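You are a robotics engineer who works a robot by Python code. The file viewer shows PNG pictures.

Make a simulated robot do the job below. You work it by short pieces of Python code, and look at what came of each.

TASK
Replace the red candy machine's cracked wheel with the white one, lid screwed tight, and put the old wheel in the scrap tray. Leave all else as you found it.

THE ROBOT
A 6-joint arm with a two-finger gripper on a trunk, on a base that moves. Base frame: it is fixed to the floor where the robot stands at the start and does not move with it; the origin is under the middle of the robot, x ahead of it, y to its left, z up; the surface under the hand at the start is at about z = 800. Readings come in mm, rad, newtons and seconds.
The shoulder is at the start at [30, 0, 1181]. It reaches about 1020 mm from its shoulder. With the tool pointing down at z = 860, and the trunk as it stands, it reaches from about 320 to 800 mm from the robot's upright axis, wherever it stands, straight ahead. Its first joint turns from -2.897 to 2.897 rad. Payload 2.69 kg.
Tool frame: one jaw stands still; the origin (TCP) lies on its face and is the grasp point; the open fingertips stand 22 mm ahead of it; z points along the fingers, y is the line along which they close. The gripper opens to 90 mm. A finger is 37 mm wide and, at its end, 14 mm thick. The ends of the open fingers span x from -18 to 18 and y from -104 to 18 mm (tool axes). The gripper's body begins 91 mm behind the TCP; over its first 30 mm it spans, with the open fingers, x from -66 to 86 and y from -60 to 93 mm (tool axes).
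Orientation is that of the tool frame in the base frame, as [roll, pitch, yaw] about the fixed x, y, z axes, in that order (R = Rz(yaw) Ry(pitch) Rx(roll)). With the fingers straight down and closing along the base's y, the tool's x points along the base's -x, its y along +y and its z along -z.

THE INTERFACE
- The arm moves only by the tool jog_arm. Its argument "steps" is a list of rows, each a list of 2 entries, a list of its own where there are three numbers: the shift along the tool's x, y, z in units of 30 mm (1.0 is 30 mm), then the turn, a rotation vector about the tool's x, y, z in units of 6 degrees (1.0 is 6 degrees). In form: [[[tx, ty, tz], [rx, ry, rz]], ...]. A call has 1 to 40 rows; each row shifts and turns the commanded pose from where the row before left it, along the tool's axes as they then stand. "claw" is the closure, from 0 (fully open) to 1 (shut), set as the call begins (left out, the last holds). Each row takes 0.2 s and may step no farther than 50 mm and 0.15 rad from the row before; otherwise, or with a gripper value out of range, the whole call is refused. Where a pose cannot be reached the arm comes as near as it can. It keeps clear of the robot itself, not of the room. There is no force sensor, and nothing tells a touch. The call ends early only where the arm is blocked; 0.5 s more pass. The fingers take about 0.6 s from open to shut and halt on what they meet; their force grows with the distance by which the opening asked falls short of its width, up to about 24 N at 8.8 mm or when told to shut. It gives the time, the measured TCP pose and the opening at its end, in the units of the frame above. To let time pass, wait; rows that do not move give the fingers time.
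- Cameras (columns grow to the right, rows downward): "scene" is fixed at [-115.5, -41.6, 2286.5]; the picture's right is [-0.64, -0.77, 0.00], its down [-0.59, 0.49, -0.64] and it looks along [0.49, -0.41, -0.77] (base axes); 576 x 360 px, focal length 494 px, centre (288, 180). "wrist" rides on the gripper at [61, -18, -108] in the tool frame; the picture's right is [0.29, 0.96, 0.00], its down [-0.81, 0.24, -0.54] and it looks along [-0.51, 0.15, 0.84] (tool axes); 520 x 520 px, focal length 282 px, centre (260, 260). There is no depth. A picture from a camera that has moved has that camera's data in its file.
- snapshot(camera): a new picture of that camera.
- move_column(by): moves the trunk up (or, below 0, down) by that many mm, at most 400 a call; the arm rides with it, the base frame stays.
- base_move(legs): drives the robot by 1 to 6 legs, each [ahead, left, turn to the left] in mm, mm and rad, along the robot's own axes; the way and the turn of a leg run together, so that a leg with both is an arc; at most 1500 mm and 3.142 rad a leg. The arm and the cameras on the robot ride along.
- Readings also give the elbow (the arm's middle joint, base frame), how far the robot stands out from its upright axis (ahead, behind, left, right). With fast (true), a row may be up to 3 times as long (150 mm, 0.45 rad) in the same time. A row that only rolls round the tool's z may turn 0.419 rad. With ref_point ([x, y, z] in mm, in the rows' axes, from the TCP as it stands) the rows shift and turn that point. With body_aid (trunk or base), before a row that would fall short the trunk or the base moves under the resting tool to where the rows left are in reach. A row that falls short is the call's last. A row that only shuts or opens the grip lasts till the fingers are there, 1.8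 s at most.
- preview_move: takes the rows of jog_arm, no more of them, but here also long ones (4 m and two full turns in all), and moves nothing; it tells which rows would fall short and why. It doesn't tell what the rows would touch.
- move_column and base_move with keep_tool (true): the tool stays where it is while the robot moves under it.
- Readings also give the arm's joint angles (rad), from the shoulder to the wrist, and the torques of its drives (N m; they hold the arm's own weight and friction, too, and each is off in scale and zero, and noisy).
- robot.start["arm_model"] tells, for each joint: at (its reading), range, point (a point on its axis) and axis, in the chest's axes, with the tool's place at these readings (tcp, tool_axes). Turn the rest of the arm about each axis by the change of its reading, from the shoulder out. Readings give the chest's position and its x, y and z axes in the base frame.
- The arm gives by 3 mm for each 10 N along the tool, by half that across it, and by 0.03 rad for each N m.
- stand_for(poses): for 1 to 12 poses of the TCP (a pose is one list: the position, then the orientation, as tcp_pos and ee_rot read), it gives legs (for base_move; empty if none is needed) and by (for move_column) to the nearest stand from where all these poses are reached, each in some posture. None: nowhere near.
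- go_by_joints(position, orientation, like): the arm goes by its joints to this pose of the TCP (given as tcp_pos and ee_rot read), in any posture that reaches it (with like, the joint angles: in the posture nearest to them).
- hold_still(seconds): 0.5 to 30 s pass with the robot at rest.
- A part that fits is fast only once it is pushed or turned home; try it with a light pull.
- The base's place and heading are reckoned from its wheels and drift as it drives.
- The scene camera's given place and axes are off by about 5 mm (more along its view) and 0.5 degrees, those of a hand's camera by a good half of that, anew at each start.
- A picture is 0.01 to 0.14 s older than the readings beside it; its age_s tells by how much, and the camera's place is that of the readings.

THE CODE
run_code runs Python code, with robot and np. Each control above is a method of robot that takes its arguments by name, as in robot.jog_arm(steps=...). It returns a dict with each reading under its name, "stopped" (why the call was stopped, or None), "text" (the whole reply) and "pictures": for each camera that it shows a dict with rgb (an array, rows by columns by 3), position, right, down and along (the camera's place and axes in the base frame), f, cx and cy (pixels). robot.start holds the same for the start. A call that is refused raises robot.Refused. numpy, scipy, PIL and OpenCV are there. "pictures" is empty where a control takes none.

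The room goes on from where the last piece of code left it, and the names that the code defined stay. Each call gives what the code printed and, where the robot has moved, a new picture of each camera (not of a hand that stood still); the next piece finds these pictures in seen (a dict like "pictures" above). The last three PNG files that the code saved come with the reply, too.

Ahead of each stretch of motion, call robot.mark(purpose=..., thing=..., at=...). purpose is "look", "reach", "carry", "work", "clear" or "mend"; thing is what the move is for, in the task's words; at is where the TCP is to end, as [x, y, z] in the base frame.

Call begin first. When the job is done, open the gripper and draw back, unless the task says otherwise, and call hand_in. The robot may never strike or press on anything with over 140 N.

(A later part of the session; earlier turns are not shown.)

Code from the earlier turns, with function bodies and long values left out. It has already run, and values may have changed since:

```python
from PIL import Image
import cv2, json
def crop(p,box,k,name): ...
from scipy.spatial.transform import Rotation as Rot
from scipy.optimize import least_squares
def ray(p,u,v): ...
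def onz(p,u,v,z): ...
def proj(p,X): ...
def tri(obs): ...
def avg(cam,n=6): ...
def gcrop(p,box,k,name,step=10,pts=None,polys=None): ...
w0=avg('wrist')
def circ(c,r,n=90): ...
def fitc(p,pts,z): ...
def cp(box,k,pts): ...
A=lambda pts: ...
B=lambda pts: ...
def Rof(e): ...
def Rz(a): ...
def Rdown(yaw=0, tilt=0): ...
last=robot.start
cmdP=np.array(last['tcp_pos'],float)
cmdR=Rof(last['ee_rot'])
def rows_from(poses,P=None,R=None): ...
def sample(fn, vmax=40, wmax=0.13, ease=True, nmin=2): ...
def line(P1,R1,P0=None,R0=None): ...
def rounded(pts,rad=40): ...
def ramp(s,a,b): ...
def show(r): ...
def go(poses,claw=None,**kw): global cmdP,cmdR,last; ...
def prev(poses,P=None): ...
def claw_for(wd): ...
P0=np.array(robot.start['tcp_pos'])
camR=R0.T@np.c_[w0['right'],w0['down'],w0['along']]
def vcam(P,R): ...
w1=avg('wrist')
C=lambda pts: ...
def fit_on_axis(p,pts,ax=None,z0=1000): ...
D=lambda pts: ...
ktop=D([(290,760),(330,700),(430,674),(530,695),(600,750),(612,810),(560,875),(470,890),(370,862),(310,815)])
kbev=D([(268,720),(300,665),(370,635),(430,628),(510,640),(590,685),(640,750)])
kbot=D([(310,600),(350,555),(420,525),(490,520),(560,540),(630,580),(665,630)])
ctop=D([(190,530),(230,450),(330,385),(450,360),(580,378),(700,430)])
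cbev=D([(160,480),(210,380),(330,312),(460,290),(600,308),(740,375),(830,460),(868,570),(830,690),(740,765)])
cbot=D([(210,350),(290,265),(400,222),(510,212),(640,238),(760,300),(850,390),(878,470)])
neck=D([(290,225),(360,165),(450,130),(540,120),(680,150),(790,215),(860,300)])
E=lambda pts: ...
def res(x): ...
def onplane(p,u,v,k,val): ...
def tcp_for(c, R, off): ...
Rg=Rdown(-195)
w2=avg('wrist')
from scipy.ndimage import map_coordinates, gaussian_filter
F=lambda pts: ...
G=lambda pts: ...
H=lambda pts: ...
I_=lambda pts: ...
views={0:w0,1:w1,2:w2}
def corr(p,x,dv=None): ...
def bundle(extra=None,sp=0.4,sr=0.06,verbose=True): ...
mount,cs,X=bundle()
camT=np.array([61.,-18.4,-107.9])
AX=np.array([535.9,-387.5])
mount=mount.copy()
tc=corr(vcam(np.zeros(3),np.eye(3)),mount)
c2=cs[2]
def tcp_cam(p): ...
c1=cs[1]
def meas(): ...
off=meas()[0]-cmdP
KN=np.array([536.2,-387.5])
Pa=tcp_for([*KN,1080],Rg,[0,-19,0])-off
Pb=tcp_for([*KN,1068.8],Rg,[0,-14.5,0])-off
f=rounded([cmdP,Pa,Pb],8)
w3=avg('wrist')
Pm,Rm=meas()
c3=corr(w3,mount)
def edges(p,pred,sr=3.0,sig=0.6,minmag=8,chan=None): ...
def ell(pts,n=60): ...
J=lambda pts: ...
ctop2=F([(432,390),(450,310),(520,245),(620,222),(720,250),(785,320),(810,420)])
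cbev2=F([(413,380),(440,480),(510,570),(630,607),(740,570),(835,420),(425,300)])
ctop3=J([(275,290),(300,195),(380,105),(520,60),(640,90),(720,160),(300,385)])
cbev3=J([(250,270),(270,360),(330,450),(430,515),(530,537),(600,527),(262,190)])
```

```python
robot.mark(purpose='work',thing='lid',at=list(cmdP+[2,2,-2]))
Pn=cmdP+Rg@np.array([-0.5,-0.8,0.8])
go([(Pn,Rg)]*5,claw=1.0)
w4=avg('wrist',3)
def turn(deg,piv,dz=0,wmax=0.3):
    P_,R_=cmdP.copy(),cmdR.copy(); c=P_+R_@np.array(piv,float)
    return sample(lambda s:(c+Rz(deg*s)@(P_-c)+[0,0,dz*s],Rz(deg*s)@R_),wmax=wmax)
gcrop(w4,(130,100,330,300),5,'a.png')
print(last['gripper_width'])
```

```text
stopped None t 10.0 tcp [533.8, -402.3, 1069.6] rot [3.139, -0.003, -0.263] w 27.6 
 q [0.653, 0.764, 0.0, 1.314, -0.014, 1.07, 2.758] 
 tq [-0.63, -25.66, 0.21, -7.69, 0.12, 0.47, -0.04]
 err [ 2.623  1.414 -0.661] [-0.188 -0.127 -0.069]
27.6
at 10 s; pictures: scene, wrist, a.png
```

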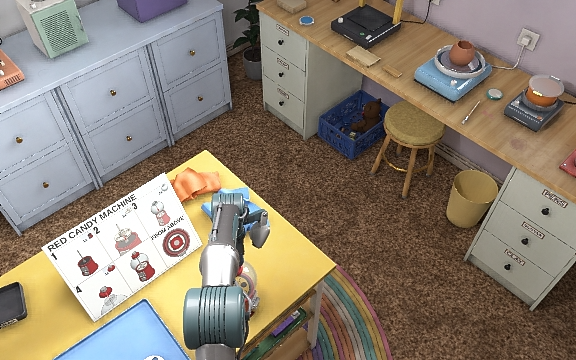

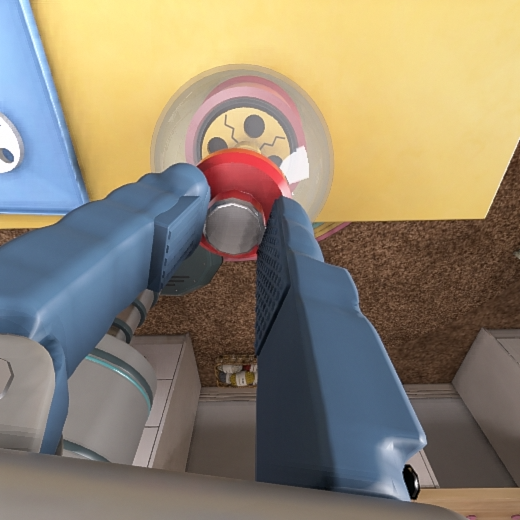

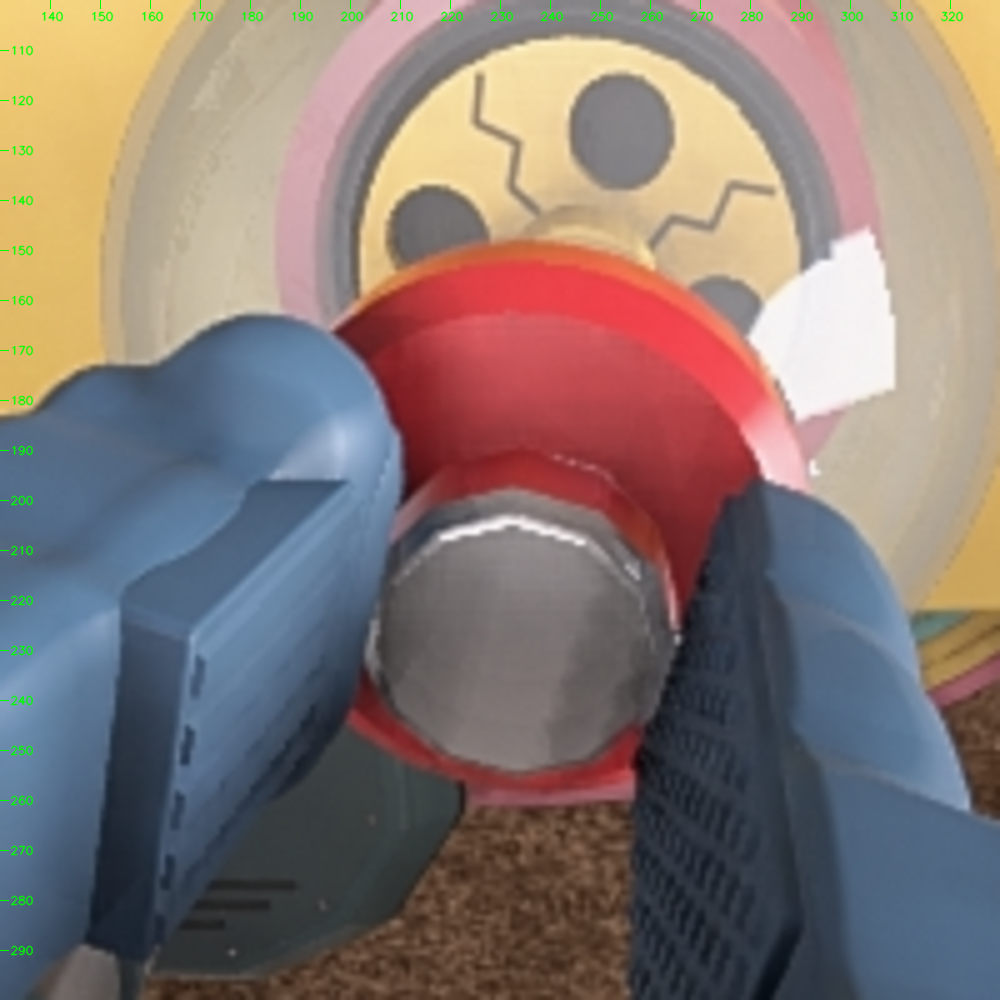

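```python
print(onplane(tc,232.6,229,2,10.5))
piv=[-1.2,-13.6,0]
go(turn(45,piv,dz=0.3,wmax=0.13))
w5=avg('wrist',3); s5=avg('scene',3)
c5=corr(w5,mount)
gcrop(w5,(130,60,350,300),4.5,'a.png',pts=proj(c5,[X[n] for n in ('hA','hB','hC','hD','c31','c41')]))
gcrop(s5,(180,230,290,340),8,'b.png')
```

```text
[ -1.466 -14.25   10.5  ]
stopped None t 12.0 tcp [543.3, -399.6, 1069.9] rot [-3.14, -0.002, 0.52] w 27.2 
 q [0.644, 0.784, 0.0, 1.276, -0.005, 1.093, 1.979] 
 tq [1.77, -24.61, 0.1, -6.25, -0.73, 0.74, -0.14]
 err [ 1.923  1.844 -0.661] [ 0.136 -0.054 -0.206]
at 12 s; pictures: scene, wrist, a.png, b.png
```

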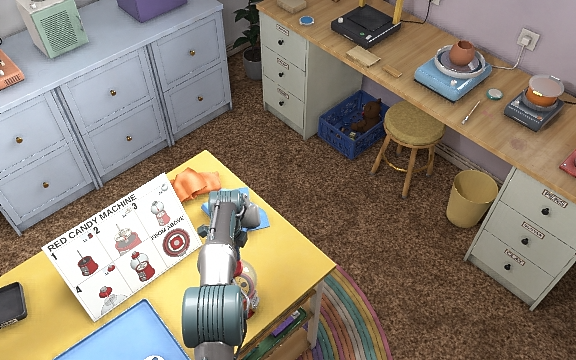

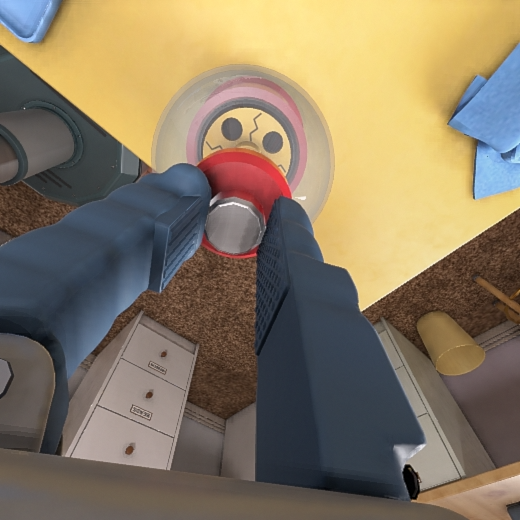

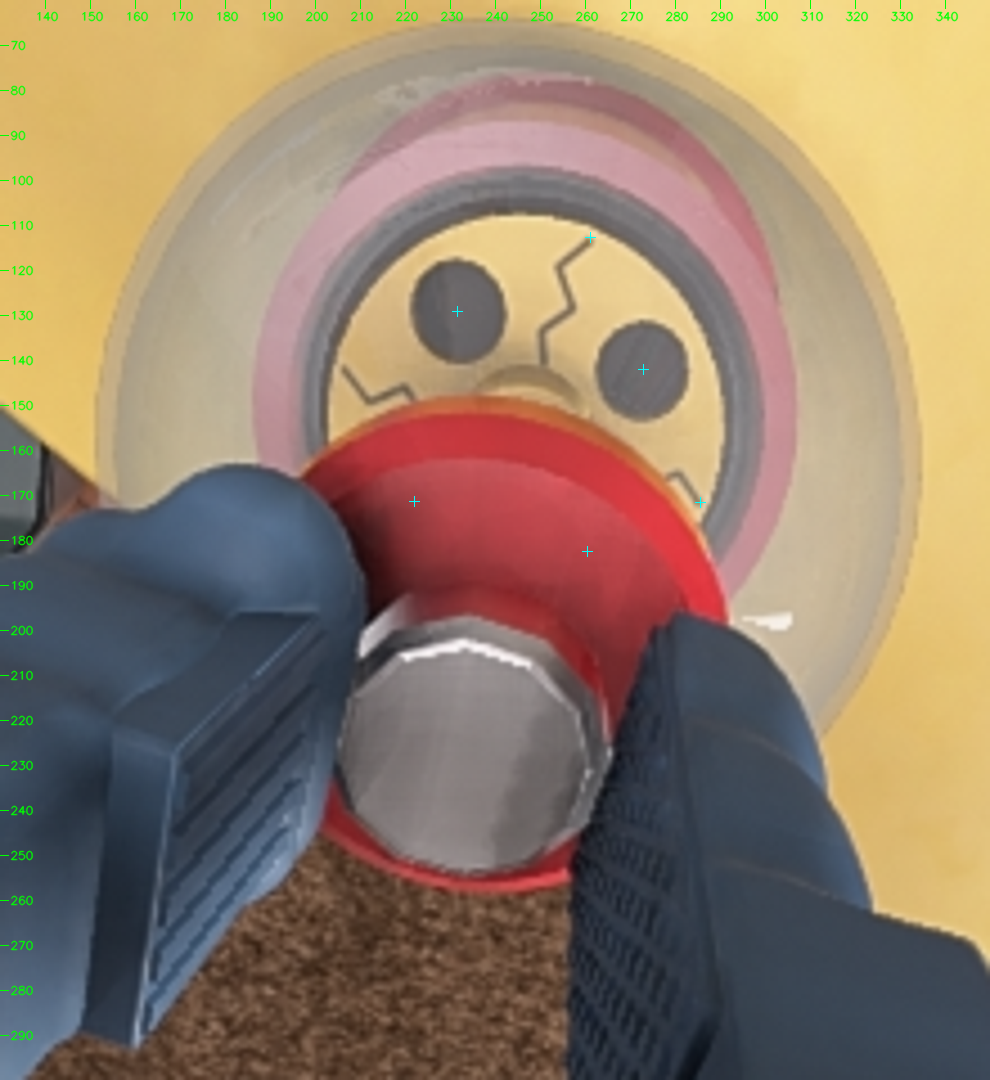

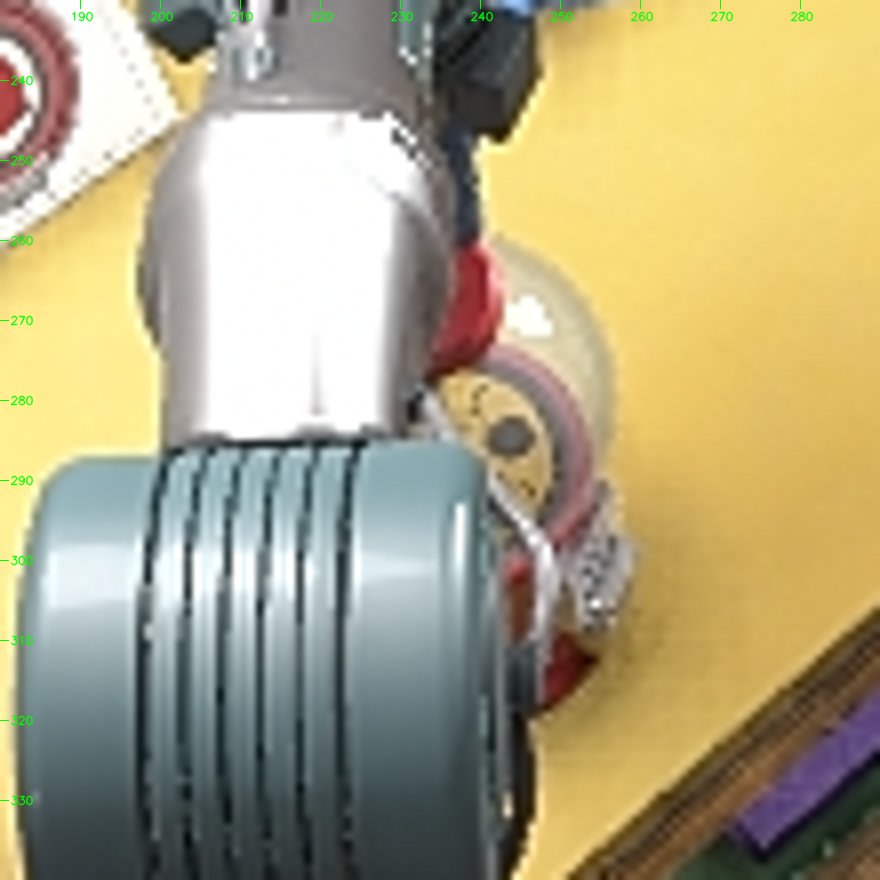

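```python
piv=[-1.3,-14.0,0]
go(turn(140,piv,dz=1.2,wmax=0.14))
w6=avg('wrist',3)
c6=corr(w6,mount)
gcrop(w6,(130,60,350,300),4.5,'a.png',pts=proj(c6,[X[n] for n in ('hA','hB','hC','hD','c31','c41')]))
ps=turn(138,piv,dz=1.2,wmax=0.14); prev(ps)
```

```text
stopped None t 16.3 tcp [535.3, -373.7, 1071.6] rot [-3.136, 0.0, 2.966] w 26.6 
 q [0.614, 0.731, 0.0, 1.375, -0.016, 1.044, -0.433] 
 tq [2.85, -25.77, 0.01, -9.87, -0.83, -0.69, -0.06]
 err [ 0.898  2.257 -0.161] [-0.316  0.056 -0.061]
every row is in reach
at 16 s; pictures: scene, wrist, a.png
```

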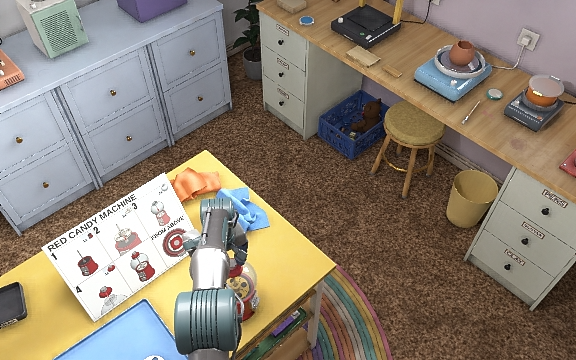

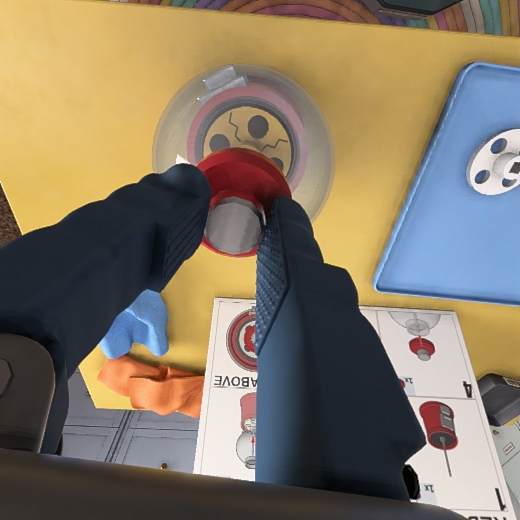

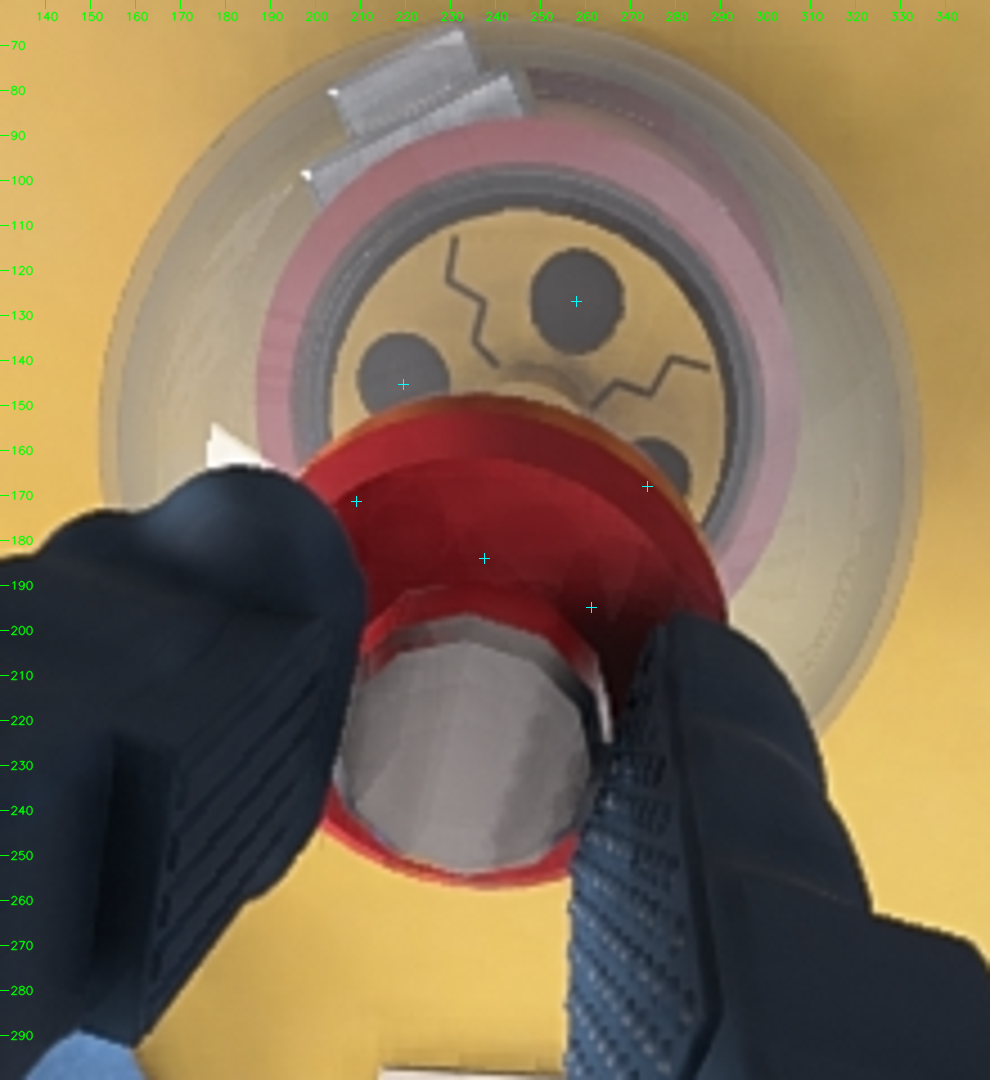

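```python
go(ps)
w7=avg('wrist',3)
go(sample(line(cmdP+[0,0,4],cmdR),vmax=3))
w8=avg('wrist',3)
def side(ps_,box,k,name):
    ims=[Image.fromarray(p['rgb']).crop(box) for p in ps_]; ims=[i.resize((int(i.width*k),int(i.height*k)),Image.BICUBIC) for i in ims]
    Image.fromarray(np.hstack([np.array(i) for i in ims])).save(name)
side([w7,w8],(140,55,345,275),3.5,'a.png')
```

```text
stopped None t 20.4 tcp [524.5, -398.3, 1071.4] rot [-3.138, 0.005, -0.909] w 26.1 
 q [0.66, 0.742, 0.0, 1.349, -0.007, 1.063, -2.889] 
 tq [1.93, -28.13, 0.11, -8.87, -1.08, 0.12, 0.03]
 err [ 1.481  1.314 -1.561] [ 0.352  0.014 -0.082]
stopped None t 21.2 tcp [524.4, -397.9, 1073.8] rot [-3.139, 0.003, -0.911] w 23.3 
 q [0.658, 0.738, 0.0, 1.351, -0.01, 1.065, -2.887] 
 tq [2.21, -27.79, 0.33, -10.4, -0.85, 0.03, -0.01]
 err [ 1.381  1.714 -3.161] [ 0.227 -0.012 -0.197]
at 21 s; pictures: scene, wrist, a.png
```

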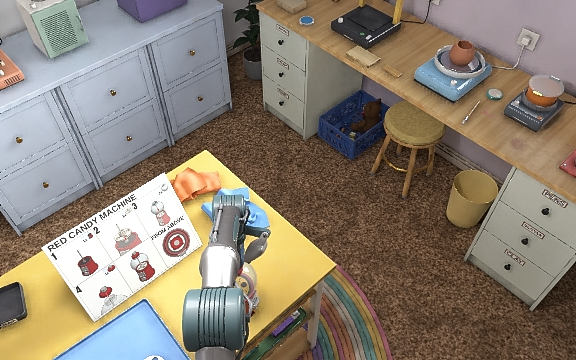

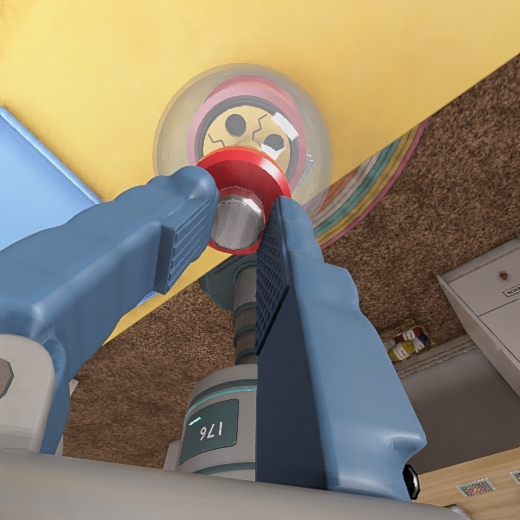

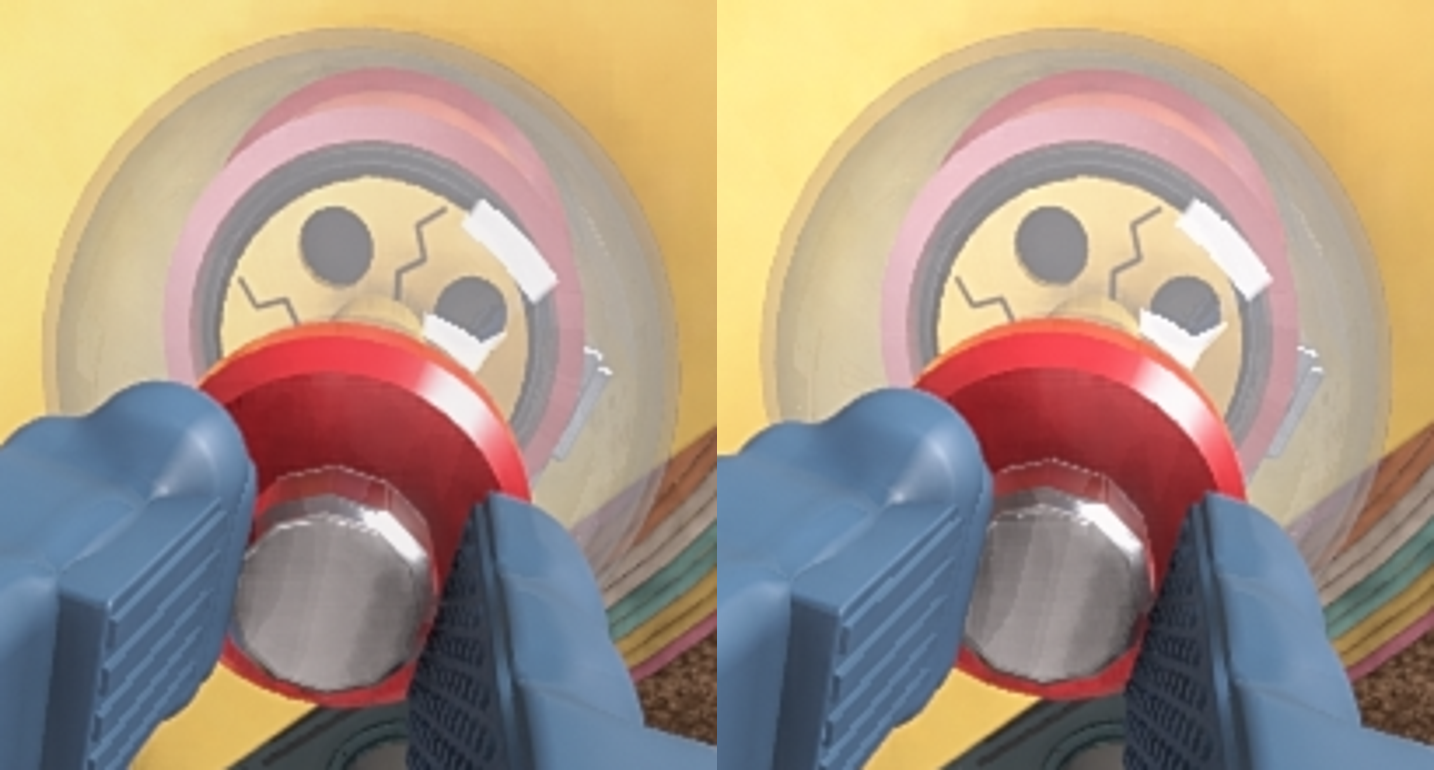

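```python
def fit_ring(p,c,r,z,arc,sr=2.5,it=3,free='xy',show=None,minmag=4):
    # p corrected camera; arc in degrees of azimuth; returns centre, r
    c=np.array(c,float)
    for _ in range(it):
        t=np.radians(np.linspace(*arc,60)); pred=proj(p,np.c_[c[0]+r*np.cos(t),c[1]+r*np.sin(t),np.full(60,z)])
        e=edges(p,pred,sr=sr,minmag=minmag)
        def res(x):
            zz=x[2] if free=='xyz' else z; rr=x[2] if free=='xyr' else r
            return np.linalg.norm(np.array([onz(p,u,v,zz)[:2] for u,v in e])-x[:2],axis=1)-rr
        o=least_squares(res,[*c,z if free=='xyz' else r],loss='soft_l1',f_scale=0.2); c=o.x[:2]
        if free=='xyz': z=o.x[2]
        if free=='xyr': r=o.x[2]
    return c,r,z,np.median(np.abs(o.fun)),e
for nm,p in (('w3',w3),('w4',w4),('w5',w5),('w6',w6),('w7',w7),('w8',w8)):
    c=corr(p,mount); d=c['position'][:2]-AX; az=np.degrees(np.arctan2(d[1],d[0]))
    a=fit_ring(c,AX,26.0,1040.3,(az-55,az+55),sr=3)
    b=fit_ring(c,AX,40.7,909.9,(az-80,az+80),sr=2.5)
    rad=d/np.linalg.norm(d)
    print(nm,round(az),'lid',a[0],round(a[3],2),'wheel',b[0],round(b[3],2),'lid-wheel radial',round((a[0]-b[0])@rad,2),tcp_cam(p)[0])
```

```text
w3 -12 lid [ 535.54  -388.464] 0.03 wheel [ 534.873 -388.754] 0.16 lid-wheel radial 0.59 [ 533.558 -402.788 1069.024]
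w4 -11 lid [ 534.714 -387.471] 0.05 wheel [ 534.174 -387.55 ] 0.15 lid-wheel radial 0.52 [ 532.614 -401.424 1068.681]
w5 34 lid [ 534.861 -388.055] 0.05 wheel [ 534.698 -388.114] 0.16 lid-wheel radial 0.17 [ 543.112 -399.471 1070.072]
w6 174 lid [ 535.394 -387.269] 0.04 wheel [ 535.976 -387.488] 0.21 lid-wheel radial 0.6 [ 536.178 -373.305 1070.401]
w7 -48 lid [ 535.928 -386.986] 0.05 wheel [ 535.797 -387.02 ] 0.23 lid-wheel radial 0.06 [ 526.081 -397.205 1072.055]
w8 -49 lid [ 534.242 -387.782] 0.04 wheel [ 534.091 -387.676] 0.24 lid-wheel radial 0.18 [ 524.057 -397.777 1073.501]
at 21 s; pictures: none, as the robot has not moved
```

```python
AX=np.array([535.3,-387.6])
off=np.array([1.7,2.0,-1.6])
def yaw_of(R): return np.degrees(np.arctan2(-R[0,1],R[1,1]))
def rows_ref(poses,ref):
    P,R=cmdP.copy(),cmdR.copy(); rows=[]; ref=np.array(ref,float)
    for p,r in poses:
        t=R.T@((p+r@ref)-(P+R@ref))/30; w_=np.degrees(Rot.from_matrix(R.T@r).as_rotvec())/6
        t[np.abs(t)<1e-7]=0; w_[np.abs(w_)<1e-7]=0
        rows.append([list(map(float,t)),list(map(float,w_))]); P,R=p,r
    return rows
y0=128.0; y1=-135.0
print(yaw_of(cmdR))
c0=cmdP+cmdR@np.array([-1.3,-14,0])
def fn(s):
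    R=Rdown(y0+(y1-y0)*s)
    a=ramp(s,0,0.22); rad=14+(37-14)*a-(37-30.0)*ramp(s,0.86,1.0)
    c=np.r_[c0[:2]+(AX-off[:2]-c0[:2])*a, c0[2]+(1045.0-off[2]-c0[2])*ramp(s,0.45,0.9)]
    return c-R@np.array([-1.3*(1-a),-rad,0]),R
ps=[(cmdP.copy(),cmdR.copy())]*3+sample(fn,wmax=0.24,vmax=20)
print(len(ps)); 
robot.mark(purpose='reach',thing='lid',at=list(ps[-1][0]+off))
print(robot.preview_move(steps=rows_from(ps))['text'])
go(ps,claw=claw_for(80),fast=True)
w9=avg('wrist',3); c9=corr(w9,mount)
Pm,Rm=meas(); print(Pm-cmdP)
def lid_in_tool(p,r=26.0,z=1040.3,c=None,half=55):
    cc=corr(p,mount); c=AX if c is None else c; d=cc['position'][:2]-c; az=np.degrees(np.arctan2(d[1],d[0]))
    a=fit_ring(cc,c,r,z,(az-half,az+half),sr=3.5); Pt,Rt=tcp_cam(p)
    return a[0],Rt.T@(np.r_[a[0],z]-Pt),a[3]
print(lid_in_tool(w9))
gcrop(w9,(50,60,350,330),3.5,'a.png',polys=[proj(c9,circ([*AX,1040.3],26))])
```

```text
127.99999999999997
24
every row is in reach
stopped None t 27.2 tcp [555.6, -409.3, 1048.4] rot [3.14, 0.0, 0.782] w 79.8 
 q [0.642, 0.848, 0.0, 1.22, -0.012, 1.084, 1.723] 
 tq [0.67, -28.16, -0.06, -9.19, -0.24, 0.15, -0.11]
 err [0.787 1.513 1.8  ] [-0.065 -0.064 -0.195]
[1.028 2.6   0.64 ]
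(array([ 535.513, -387.091]), array([  0.132, -29.052,   6.462]), np.float64(0.03228941340452529))
at 27 s; pictures: scene, wrist, a.png
```

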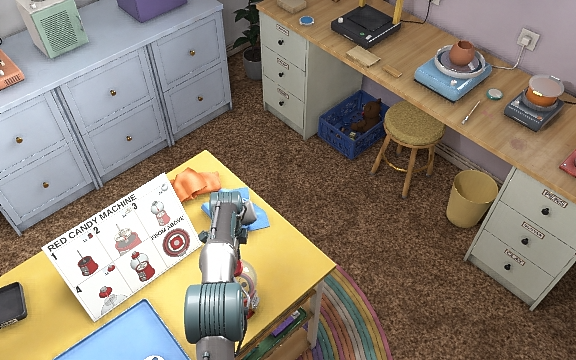

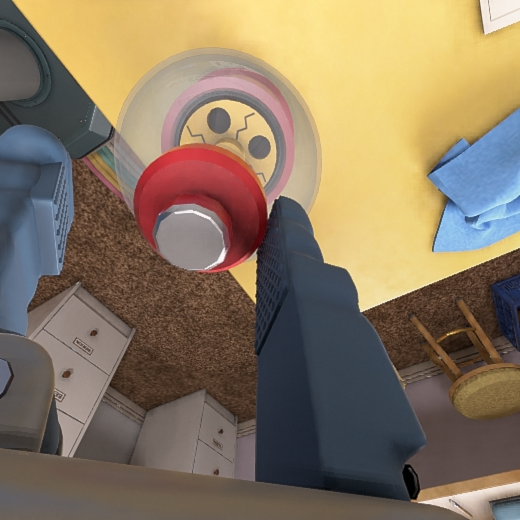

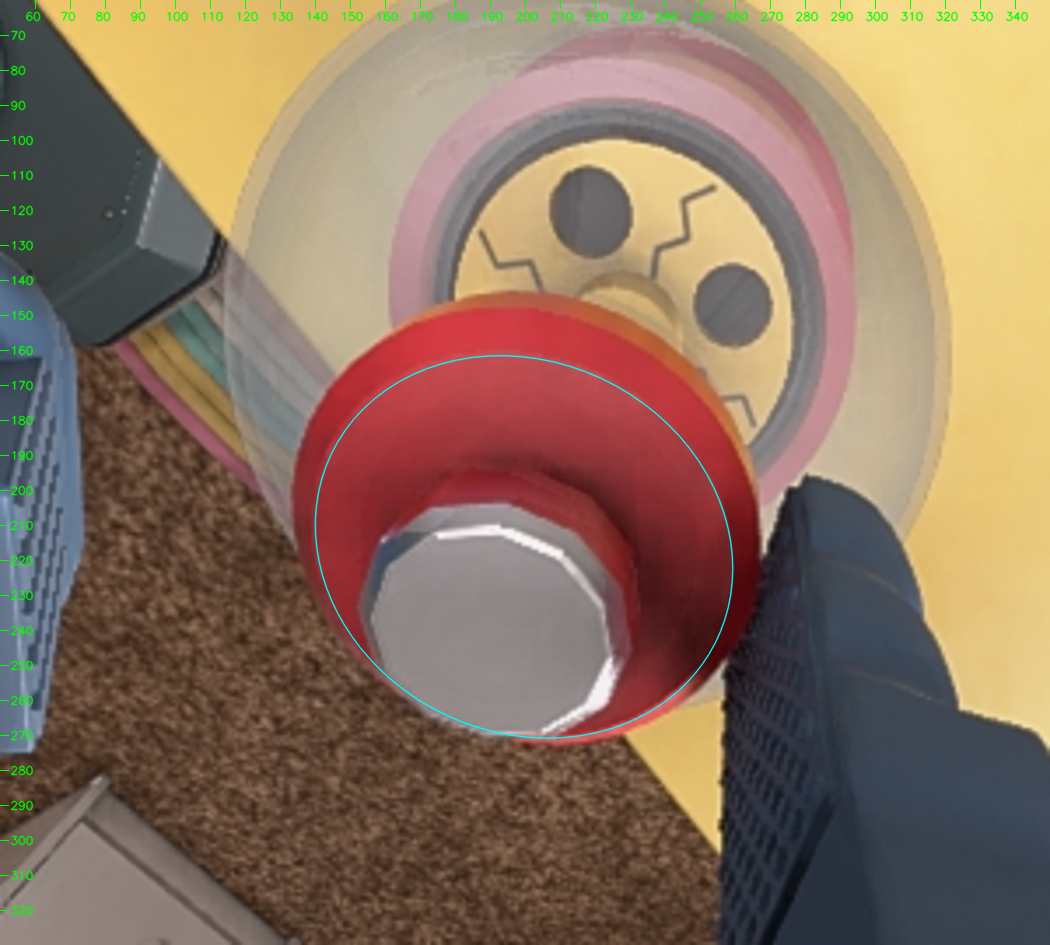

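```python
robot.mark(purpose='work',thing='lid',at=list(cmdP+[1,2,-1.5]))
go([(cmdP+[0,0,-2.5],cmdR.copy())]*5,claw=1.0)
w10=avg('wrist',3); a=lid_in_tool(w10); print(a)
piv=[float(a[1][0]),-29.2,0]
P_,R_=cmdP.copy(),cmdR.copy(); c=P_+R_@np.array(piv)
ps=sample(lambda s:(c+Rz(90*s)@(P_-c)+[0,0,2.5*ramp(s,0,0.4)],Rz(90*s)@R_),wmax=0.145)
go(ps)
w11=avg('wrist',3); print(lid_in_tool(w11)); print(tcp_cam(w10)[0],tcp_cam(w11)[0])
side([w10,w11],(100,40,335,290),3.2,'a.png')
```

```text
stopped None t 28.4 tcp [555.9, -409.2, 1044.8] rot [-3.141, 0.0, 0.781] w 58.4 
 q [0.641, 0.853, 0.0, 1.218, -0.012, 1.082, 1.724] 
 tq [0.22, -28.07, 0.12, -9.75, -0.06, -0.71, 0.06]
 err [1.087 1.613 0.7  ] [ 0.024  0.024 -0.252]
(array([ 536.89 , -387.352]), array([ -0.159, -28.784,   4.243]), np.float64(0.045606813951685865))
stopped None t 31.3 tcp [557.1, -368.3, 1044.8] rot [3.141, 0.001, 2.351] w 58.4 
 q [0.593, 0.791, 0.0, 1.337, -0.01, 1.025, 0.202] 
 tq [2.76, -29.92, 0.52, -11.08, -0.88, -0.66, -0.04]
 err [ 2.511  1.218 -1.8  ] [-0.017 -0.064 -0.298]
(array([ 534.797, -386.384]), array([ -0.054, -28.739,   3.819]), np.float64(0.04260745362716811))
[ 557.286 -407.674 1044.468] [ 555.199 -366.139 1044.088]
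at 31 s; pictures: scene, wrist, a.png
```

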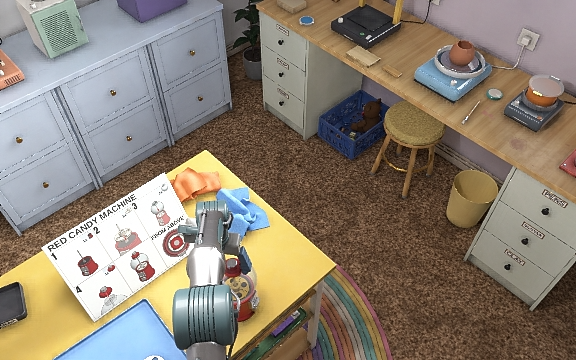

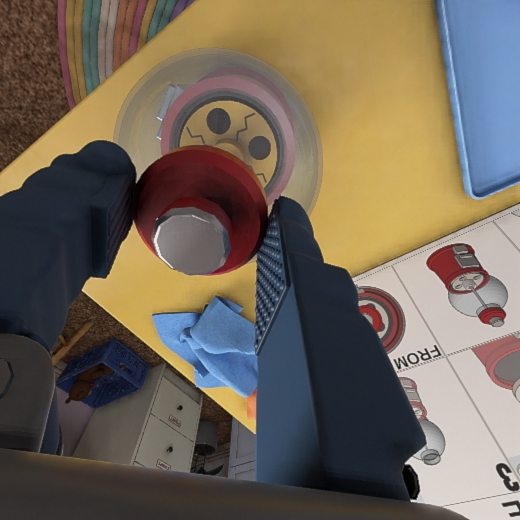

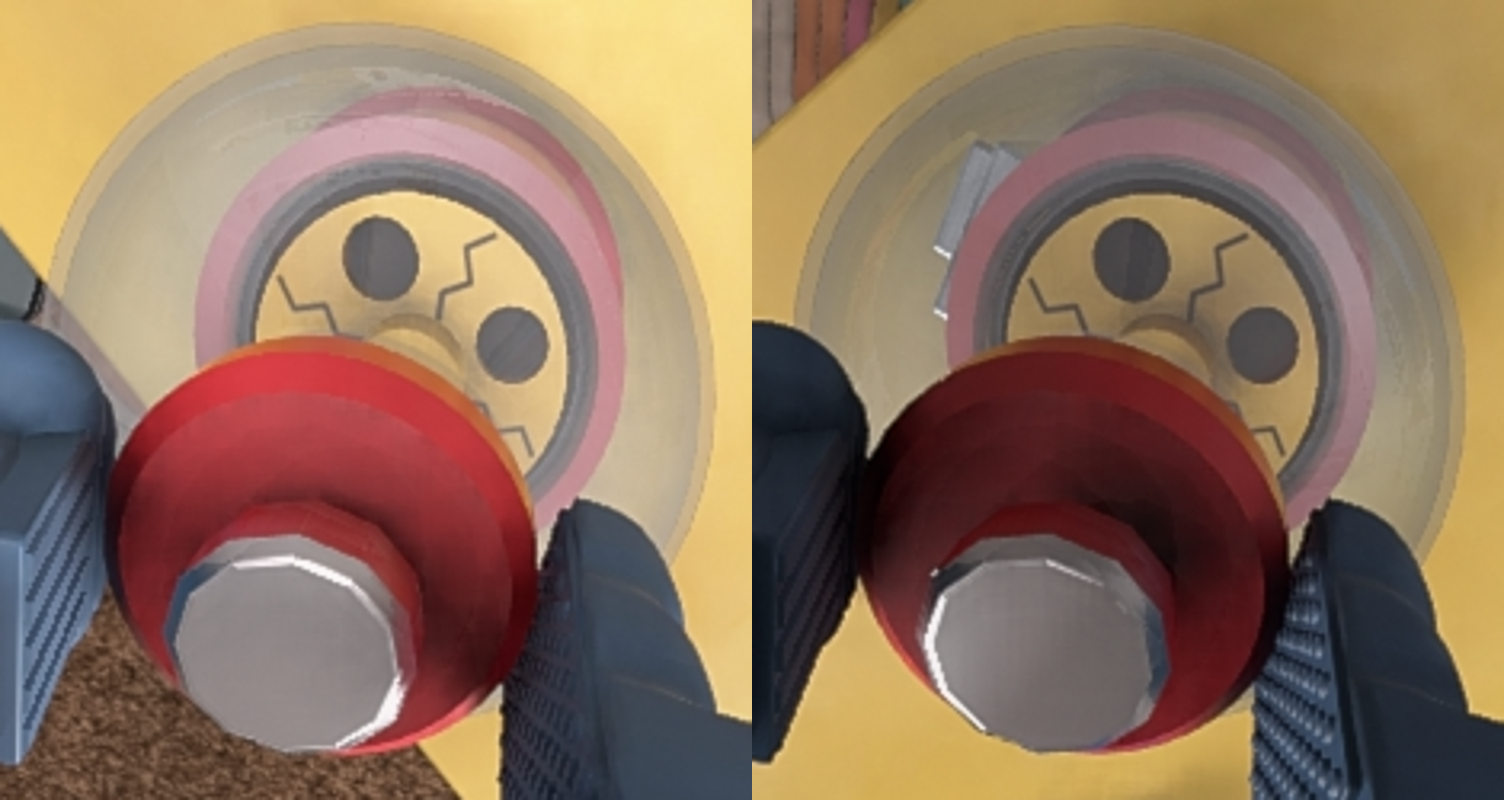

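```python
piv=[-0.1,-29.0,0]
go(turn(80,piv,dz=0.3,wmax=0.145))
w12=avg('wrist',3); print(lid_in_tool(w12)); print(tcp_cam(w12)[0])
side([w11,w12],(100,40,335,290),3.2,'a.png')
```

```text
stopped None t 34.2 tcp [517.4, -365.4, 1046.1] rot [3.139, -0.002, -2.526] w 58.4 
 q [0.623, 0.716, 0.0, 1.478, -0.01, 0.96, -1.232] 
 tq [3.25, -27.53, 0.13, -10.73, -0.73, -0.86, -0.08]
 err [-0.038  0.997 -0.8  ] [0.056 0.179 0.271]
(array([ 534.533, -386.476]), array([ -0.259, -28.635,   4.829]), np.float64(0.06593765928129258))
[ 517.79  -363.255 1045.176]
at 34 s; pictures: scene, wrist, a.png
```

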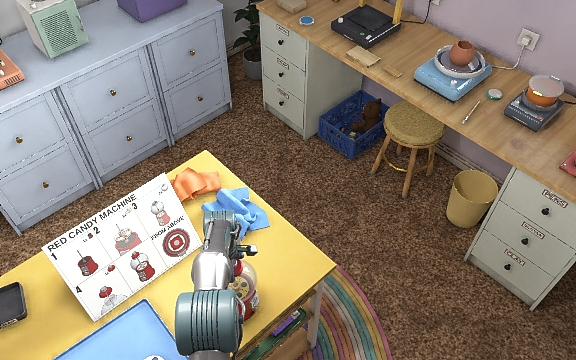

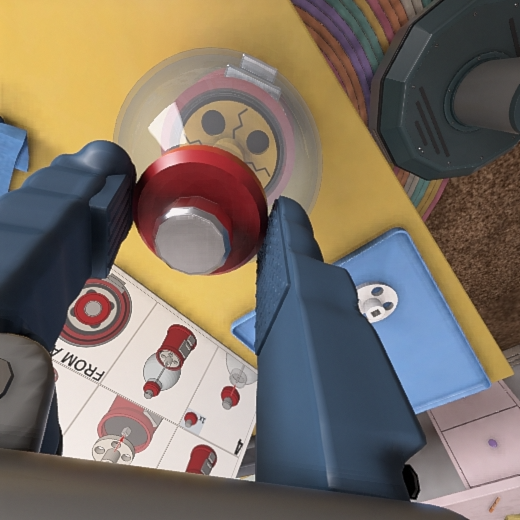

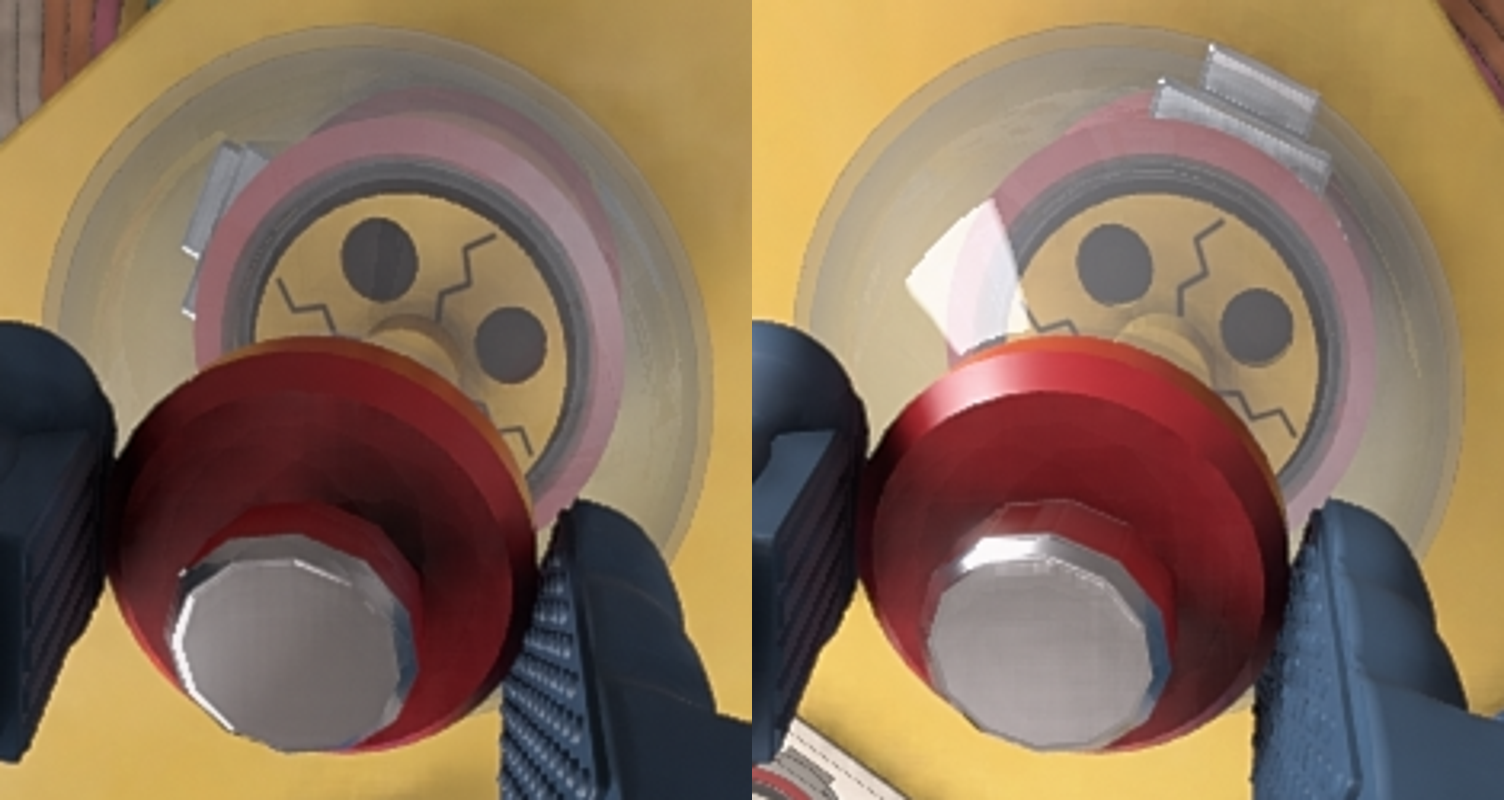

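```python
def globe_fit(p,c0,Rr=66.5,arc=None,sr=3.0):
    cc=corr(p,mount); c=np.array(c0,float)
    for _ in range(3):
        v=c-cc['position']; d=np.linalg.norm(v); v/=d
        a=np.cross(v,cc['right']);a/=np.linalg.norm(a); b=np.cross(a,v)  # a ~ image down, b ~ right
        al=np.arcsin(Rr/d); t=np.radians(np.linspace(*(arc or (-165,15)),90))
        D_=v*np.cos(al)+np.sin(al)*(np.cos(t)[:,None]*b+np.sin(t)[:,None]*a)
        e=edges(p,proj(cc,cc['position']+D_*d),sr=sr,minmag=2)
        ds=np.array([ray(cc,u,vv)[1] for u,vv in e])
        def res(x):
            q=x-cc['position']; return np.linalg.norm(q-(ds@q)[:,None]*ds,axis=1)-Rr
        o=least_squares(res,c,loss='soft_l1',f_scale=0.1); c=o.x; sr=1.5
    Pt,Rt=tcp_cam(p)
    return c,Rt.T@(c-Pt),np.median(np.abs(o.fun)),len(e)
for nm,p in (('w3',w3),('w4',w4),('w5',w5),('w6',w6),('w7',w7),('w8',w8),('w9',w9),('w10',w10),('w11',w11),('w12',w12)):
    print(nm,globe_fit(p,[*AX,955],Rr=67.5))
```

```text
w3 (array([ 536.024, -388.878,  955.945]), array([ -1.108, -13.815, 113.122]), np.float64(0.07418469394320937), 90)
w4 (array([ 535.275, -387.678,  955.798]), array([ -1.26 , -14.031, 112.877]), np.float64(0.06381817137882706), 90)
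w5 (array([ 535.657, -387.502,  956.713]), array([ -1.173, -13.472, 113.429]), np.float64(0.05967111532707747), 90)
w6 (array([ 535.024, -387.397,  956.913]), array([ -1.082, -13.302, 113.592]), np.float64(0.08024731544109898), 89)
w7 (array([ 536.649, -387.821,  956.685]), array([ -0.452, -13.607, 115.436]), np.float64(0.06172483875086243), 89)
w8 (array([ 534.905, -388.473,  955.742]), array([ -0.581, -13.979, 117.794]), np.float64(0.06761707175534326), 90)
w9 (array([ 536.03 , -386.775,  955.821]), array([  0.944, -28.85 ,  90.943]), np.float64(0.06747574293818559), 88)
w10 (array([ 534.649, -387.7  ,  955.814]), array([ -1.708, -29.897,  88.733]), np.float64(0.1945621690214523), 63)
w11 (array([ 534.507, -385.933,  956.06 ]), array([  0.482, -28.541,  88.06 ]), np.float64(0.09362086993876062), 89)
w12 (array([ 533.761, -386.992,  956.497]), array([  0.603, -28.744,  88.637]), np.float64(0.09437832908369614), 86)
at 34 s; pictures: none, as the robot has not moved
```

```python
piv=[-0.2,-28.8,0]
P_,R_=cmdP.copy(),cmdR.copy(); c=P_+R_@np.array(piv)
ps=sample(lambda s:(c+Rz(92*s)@(P_-c)+[0,0,2.0*s],Rz(92*s)@R_),wmax=0.145)
go(ps)
w13=avg('wrist',3); print(lid_in_tool(w13)); print(tcp_cam(w13)[0]); print(globe_fit(w13,[*AX,956],Rr=67.5))
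side([w12,w13],(100,40,335,290),3.2,'a.png')
```

```text
stopped None t 37.0 tcp [511.9, -405.9, 1045.0] rot [3.138, 0.007, -0.921] w 58.4 
 q [0.679, 0.761, 0.0, 1.389, -0.014, 1.007, -2.89] 
 tq [1.53, -32.67, -0.43, -13.84, -0.33, -1.08, 0.01]
 err [ 0.66   1.466 -3.9  ] [0.196 0.406 0.231]
(array([ 535.787, -387.225]), array([ -0.353, -28.81 ,   4.995]), np.float64(0.06377327383835762))
[ 513.1   -404.947 1045.423]
(array([ 536.397, -388.504,  955.826]), array([  1.636, -28.912,  89.458]), np.float64(0.06888570156351648), 89)
at 37 s; pictures: scene, wrist, a.png
```

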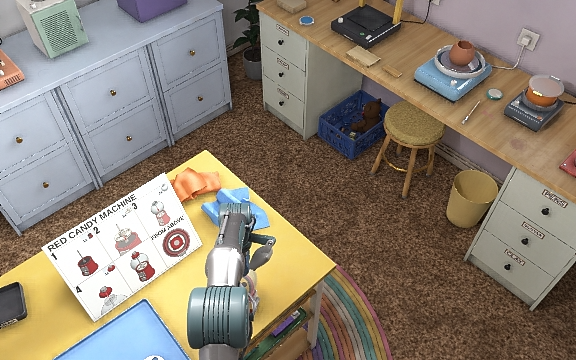

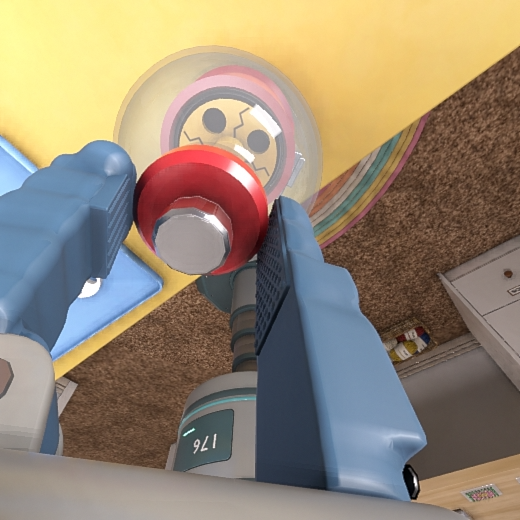

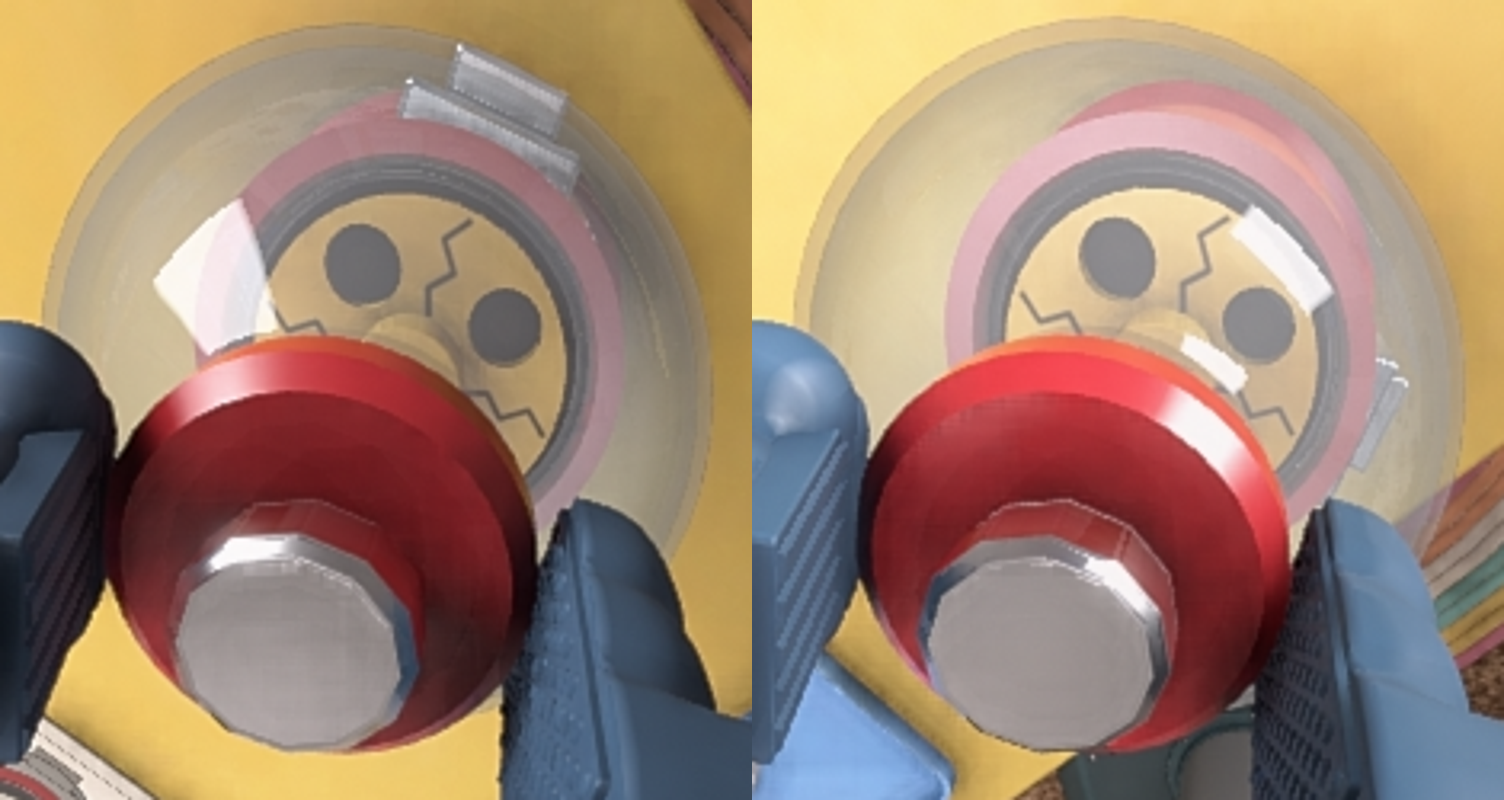

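```python
def rewind(y0,y1,zt,rad_end=30.0,gap=6,claw=76):
    c0=cmdP+cmdR@np.array([0,-29,0]); cz=np.r_[AX-off[:2],zt]
    def fn(s):
        R=Rdown(y0+(y1-y0)*s); a=ramp(s,0,0.08)
        rad=29+gap*a-(29+gap-rad_end)*ramp(s,0.92,1.0)
        return c0+(cz-c0)*a-R@np.array([0,-rad,0]),R
    ps=[(cmdP+[0,0,(zt-cmdP[2])*k],cmdR.copy()) for k in (0.6,1.0)]
    c0[2]=zt
    ps+=sample(fn,wmax=0.3,vmax=20)
    robot.mark(purpose='reach',thing='lid',at=list(ps[-1][0]+off))
    return go(ps,claw=claw_for(claw),fast=True)
off=np.array([1.3,2.0,0.5])
print(yaw_of(cmdR),cmdP)
rewind(127,-202,1044.3)
w14=avg('wrist',3); print(lid_in_tool(w14)); print(tcp_cam(w14)[0]); print(globe_fit(w14,[*AX,956],Rr=67.5))
side([w9,w14],(100,40,335,290),3.2,'a.png')
```

```text
126.99999999999999 [ 511.24  -407.366 1048.9  ]
stopped None t 42.1 tcp [524.3, -416.6, 1043.4] rot [3.14, -0.004, -0.386] w 76.5 
 q [0.682, 0.798, 0.0, 1.326, -0.01, 1.023, 2.852] 
 tq [0.8, -27.24, -0.25, -8.79, -0.13, -0.02, -0.05]
 err [ 1.538  0.816 -0.9  ] [-0.171 -0.178 -0.116]
(array([ 535.156, -386.128]), array([ -0.986, -30.904,   2.492]), np.float64(0.04662190137171862))
[ 524.375 -415.108 1042.762]
(array([ 536.348, -387.026,  955.633]), array([  0.155, -30.437,  87.165]), np.float64(0.09816370685720699), 90)
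at 42 s; pictures: scene, wrist, a.png
```

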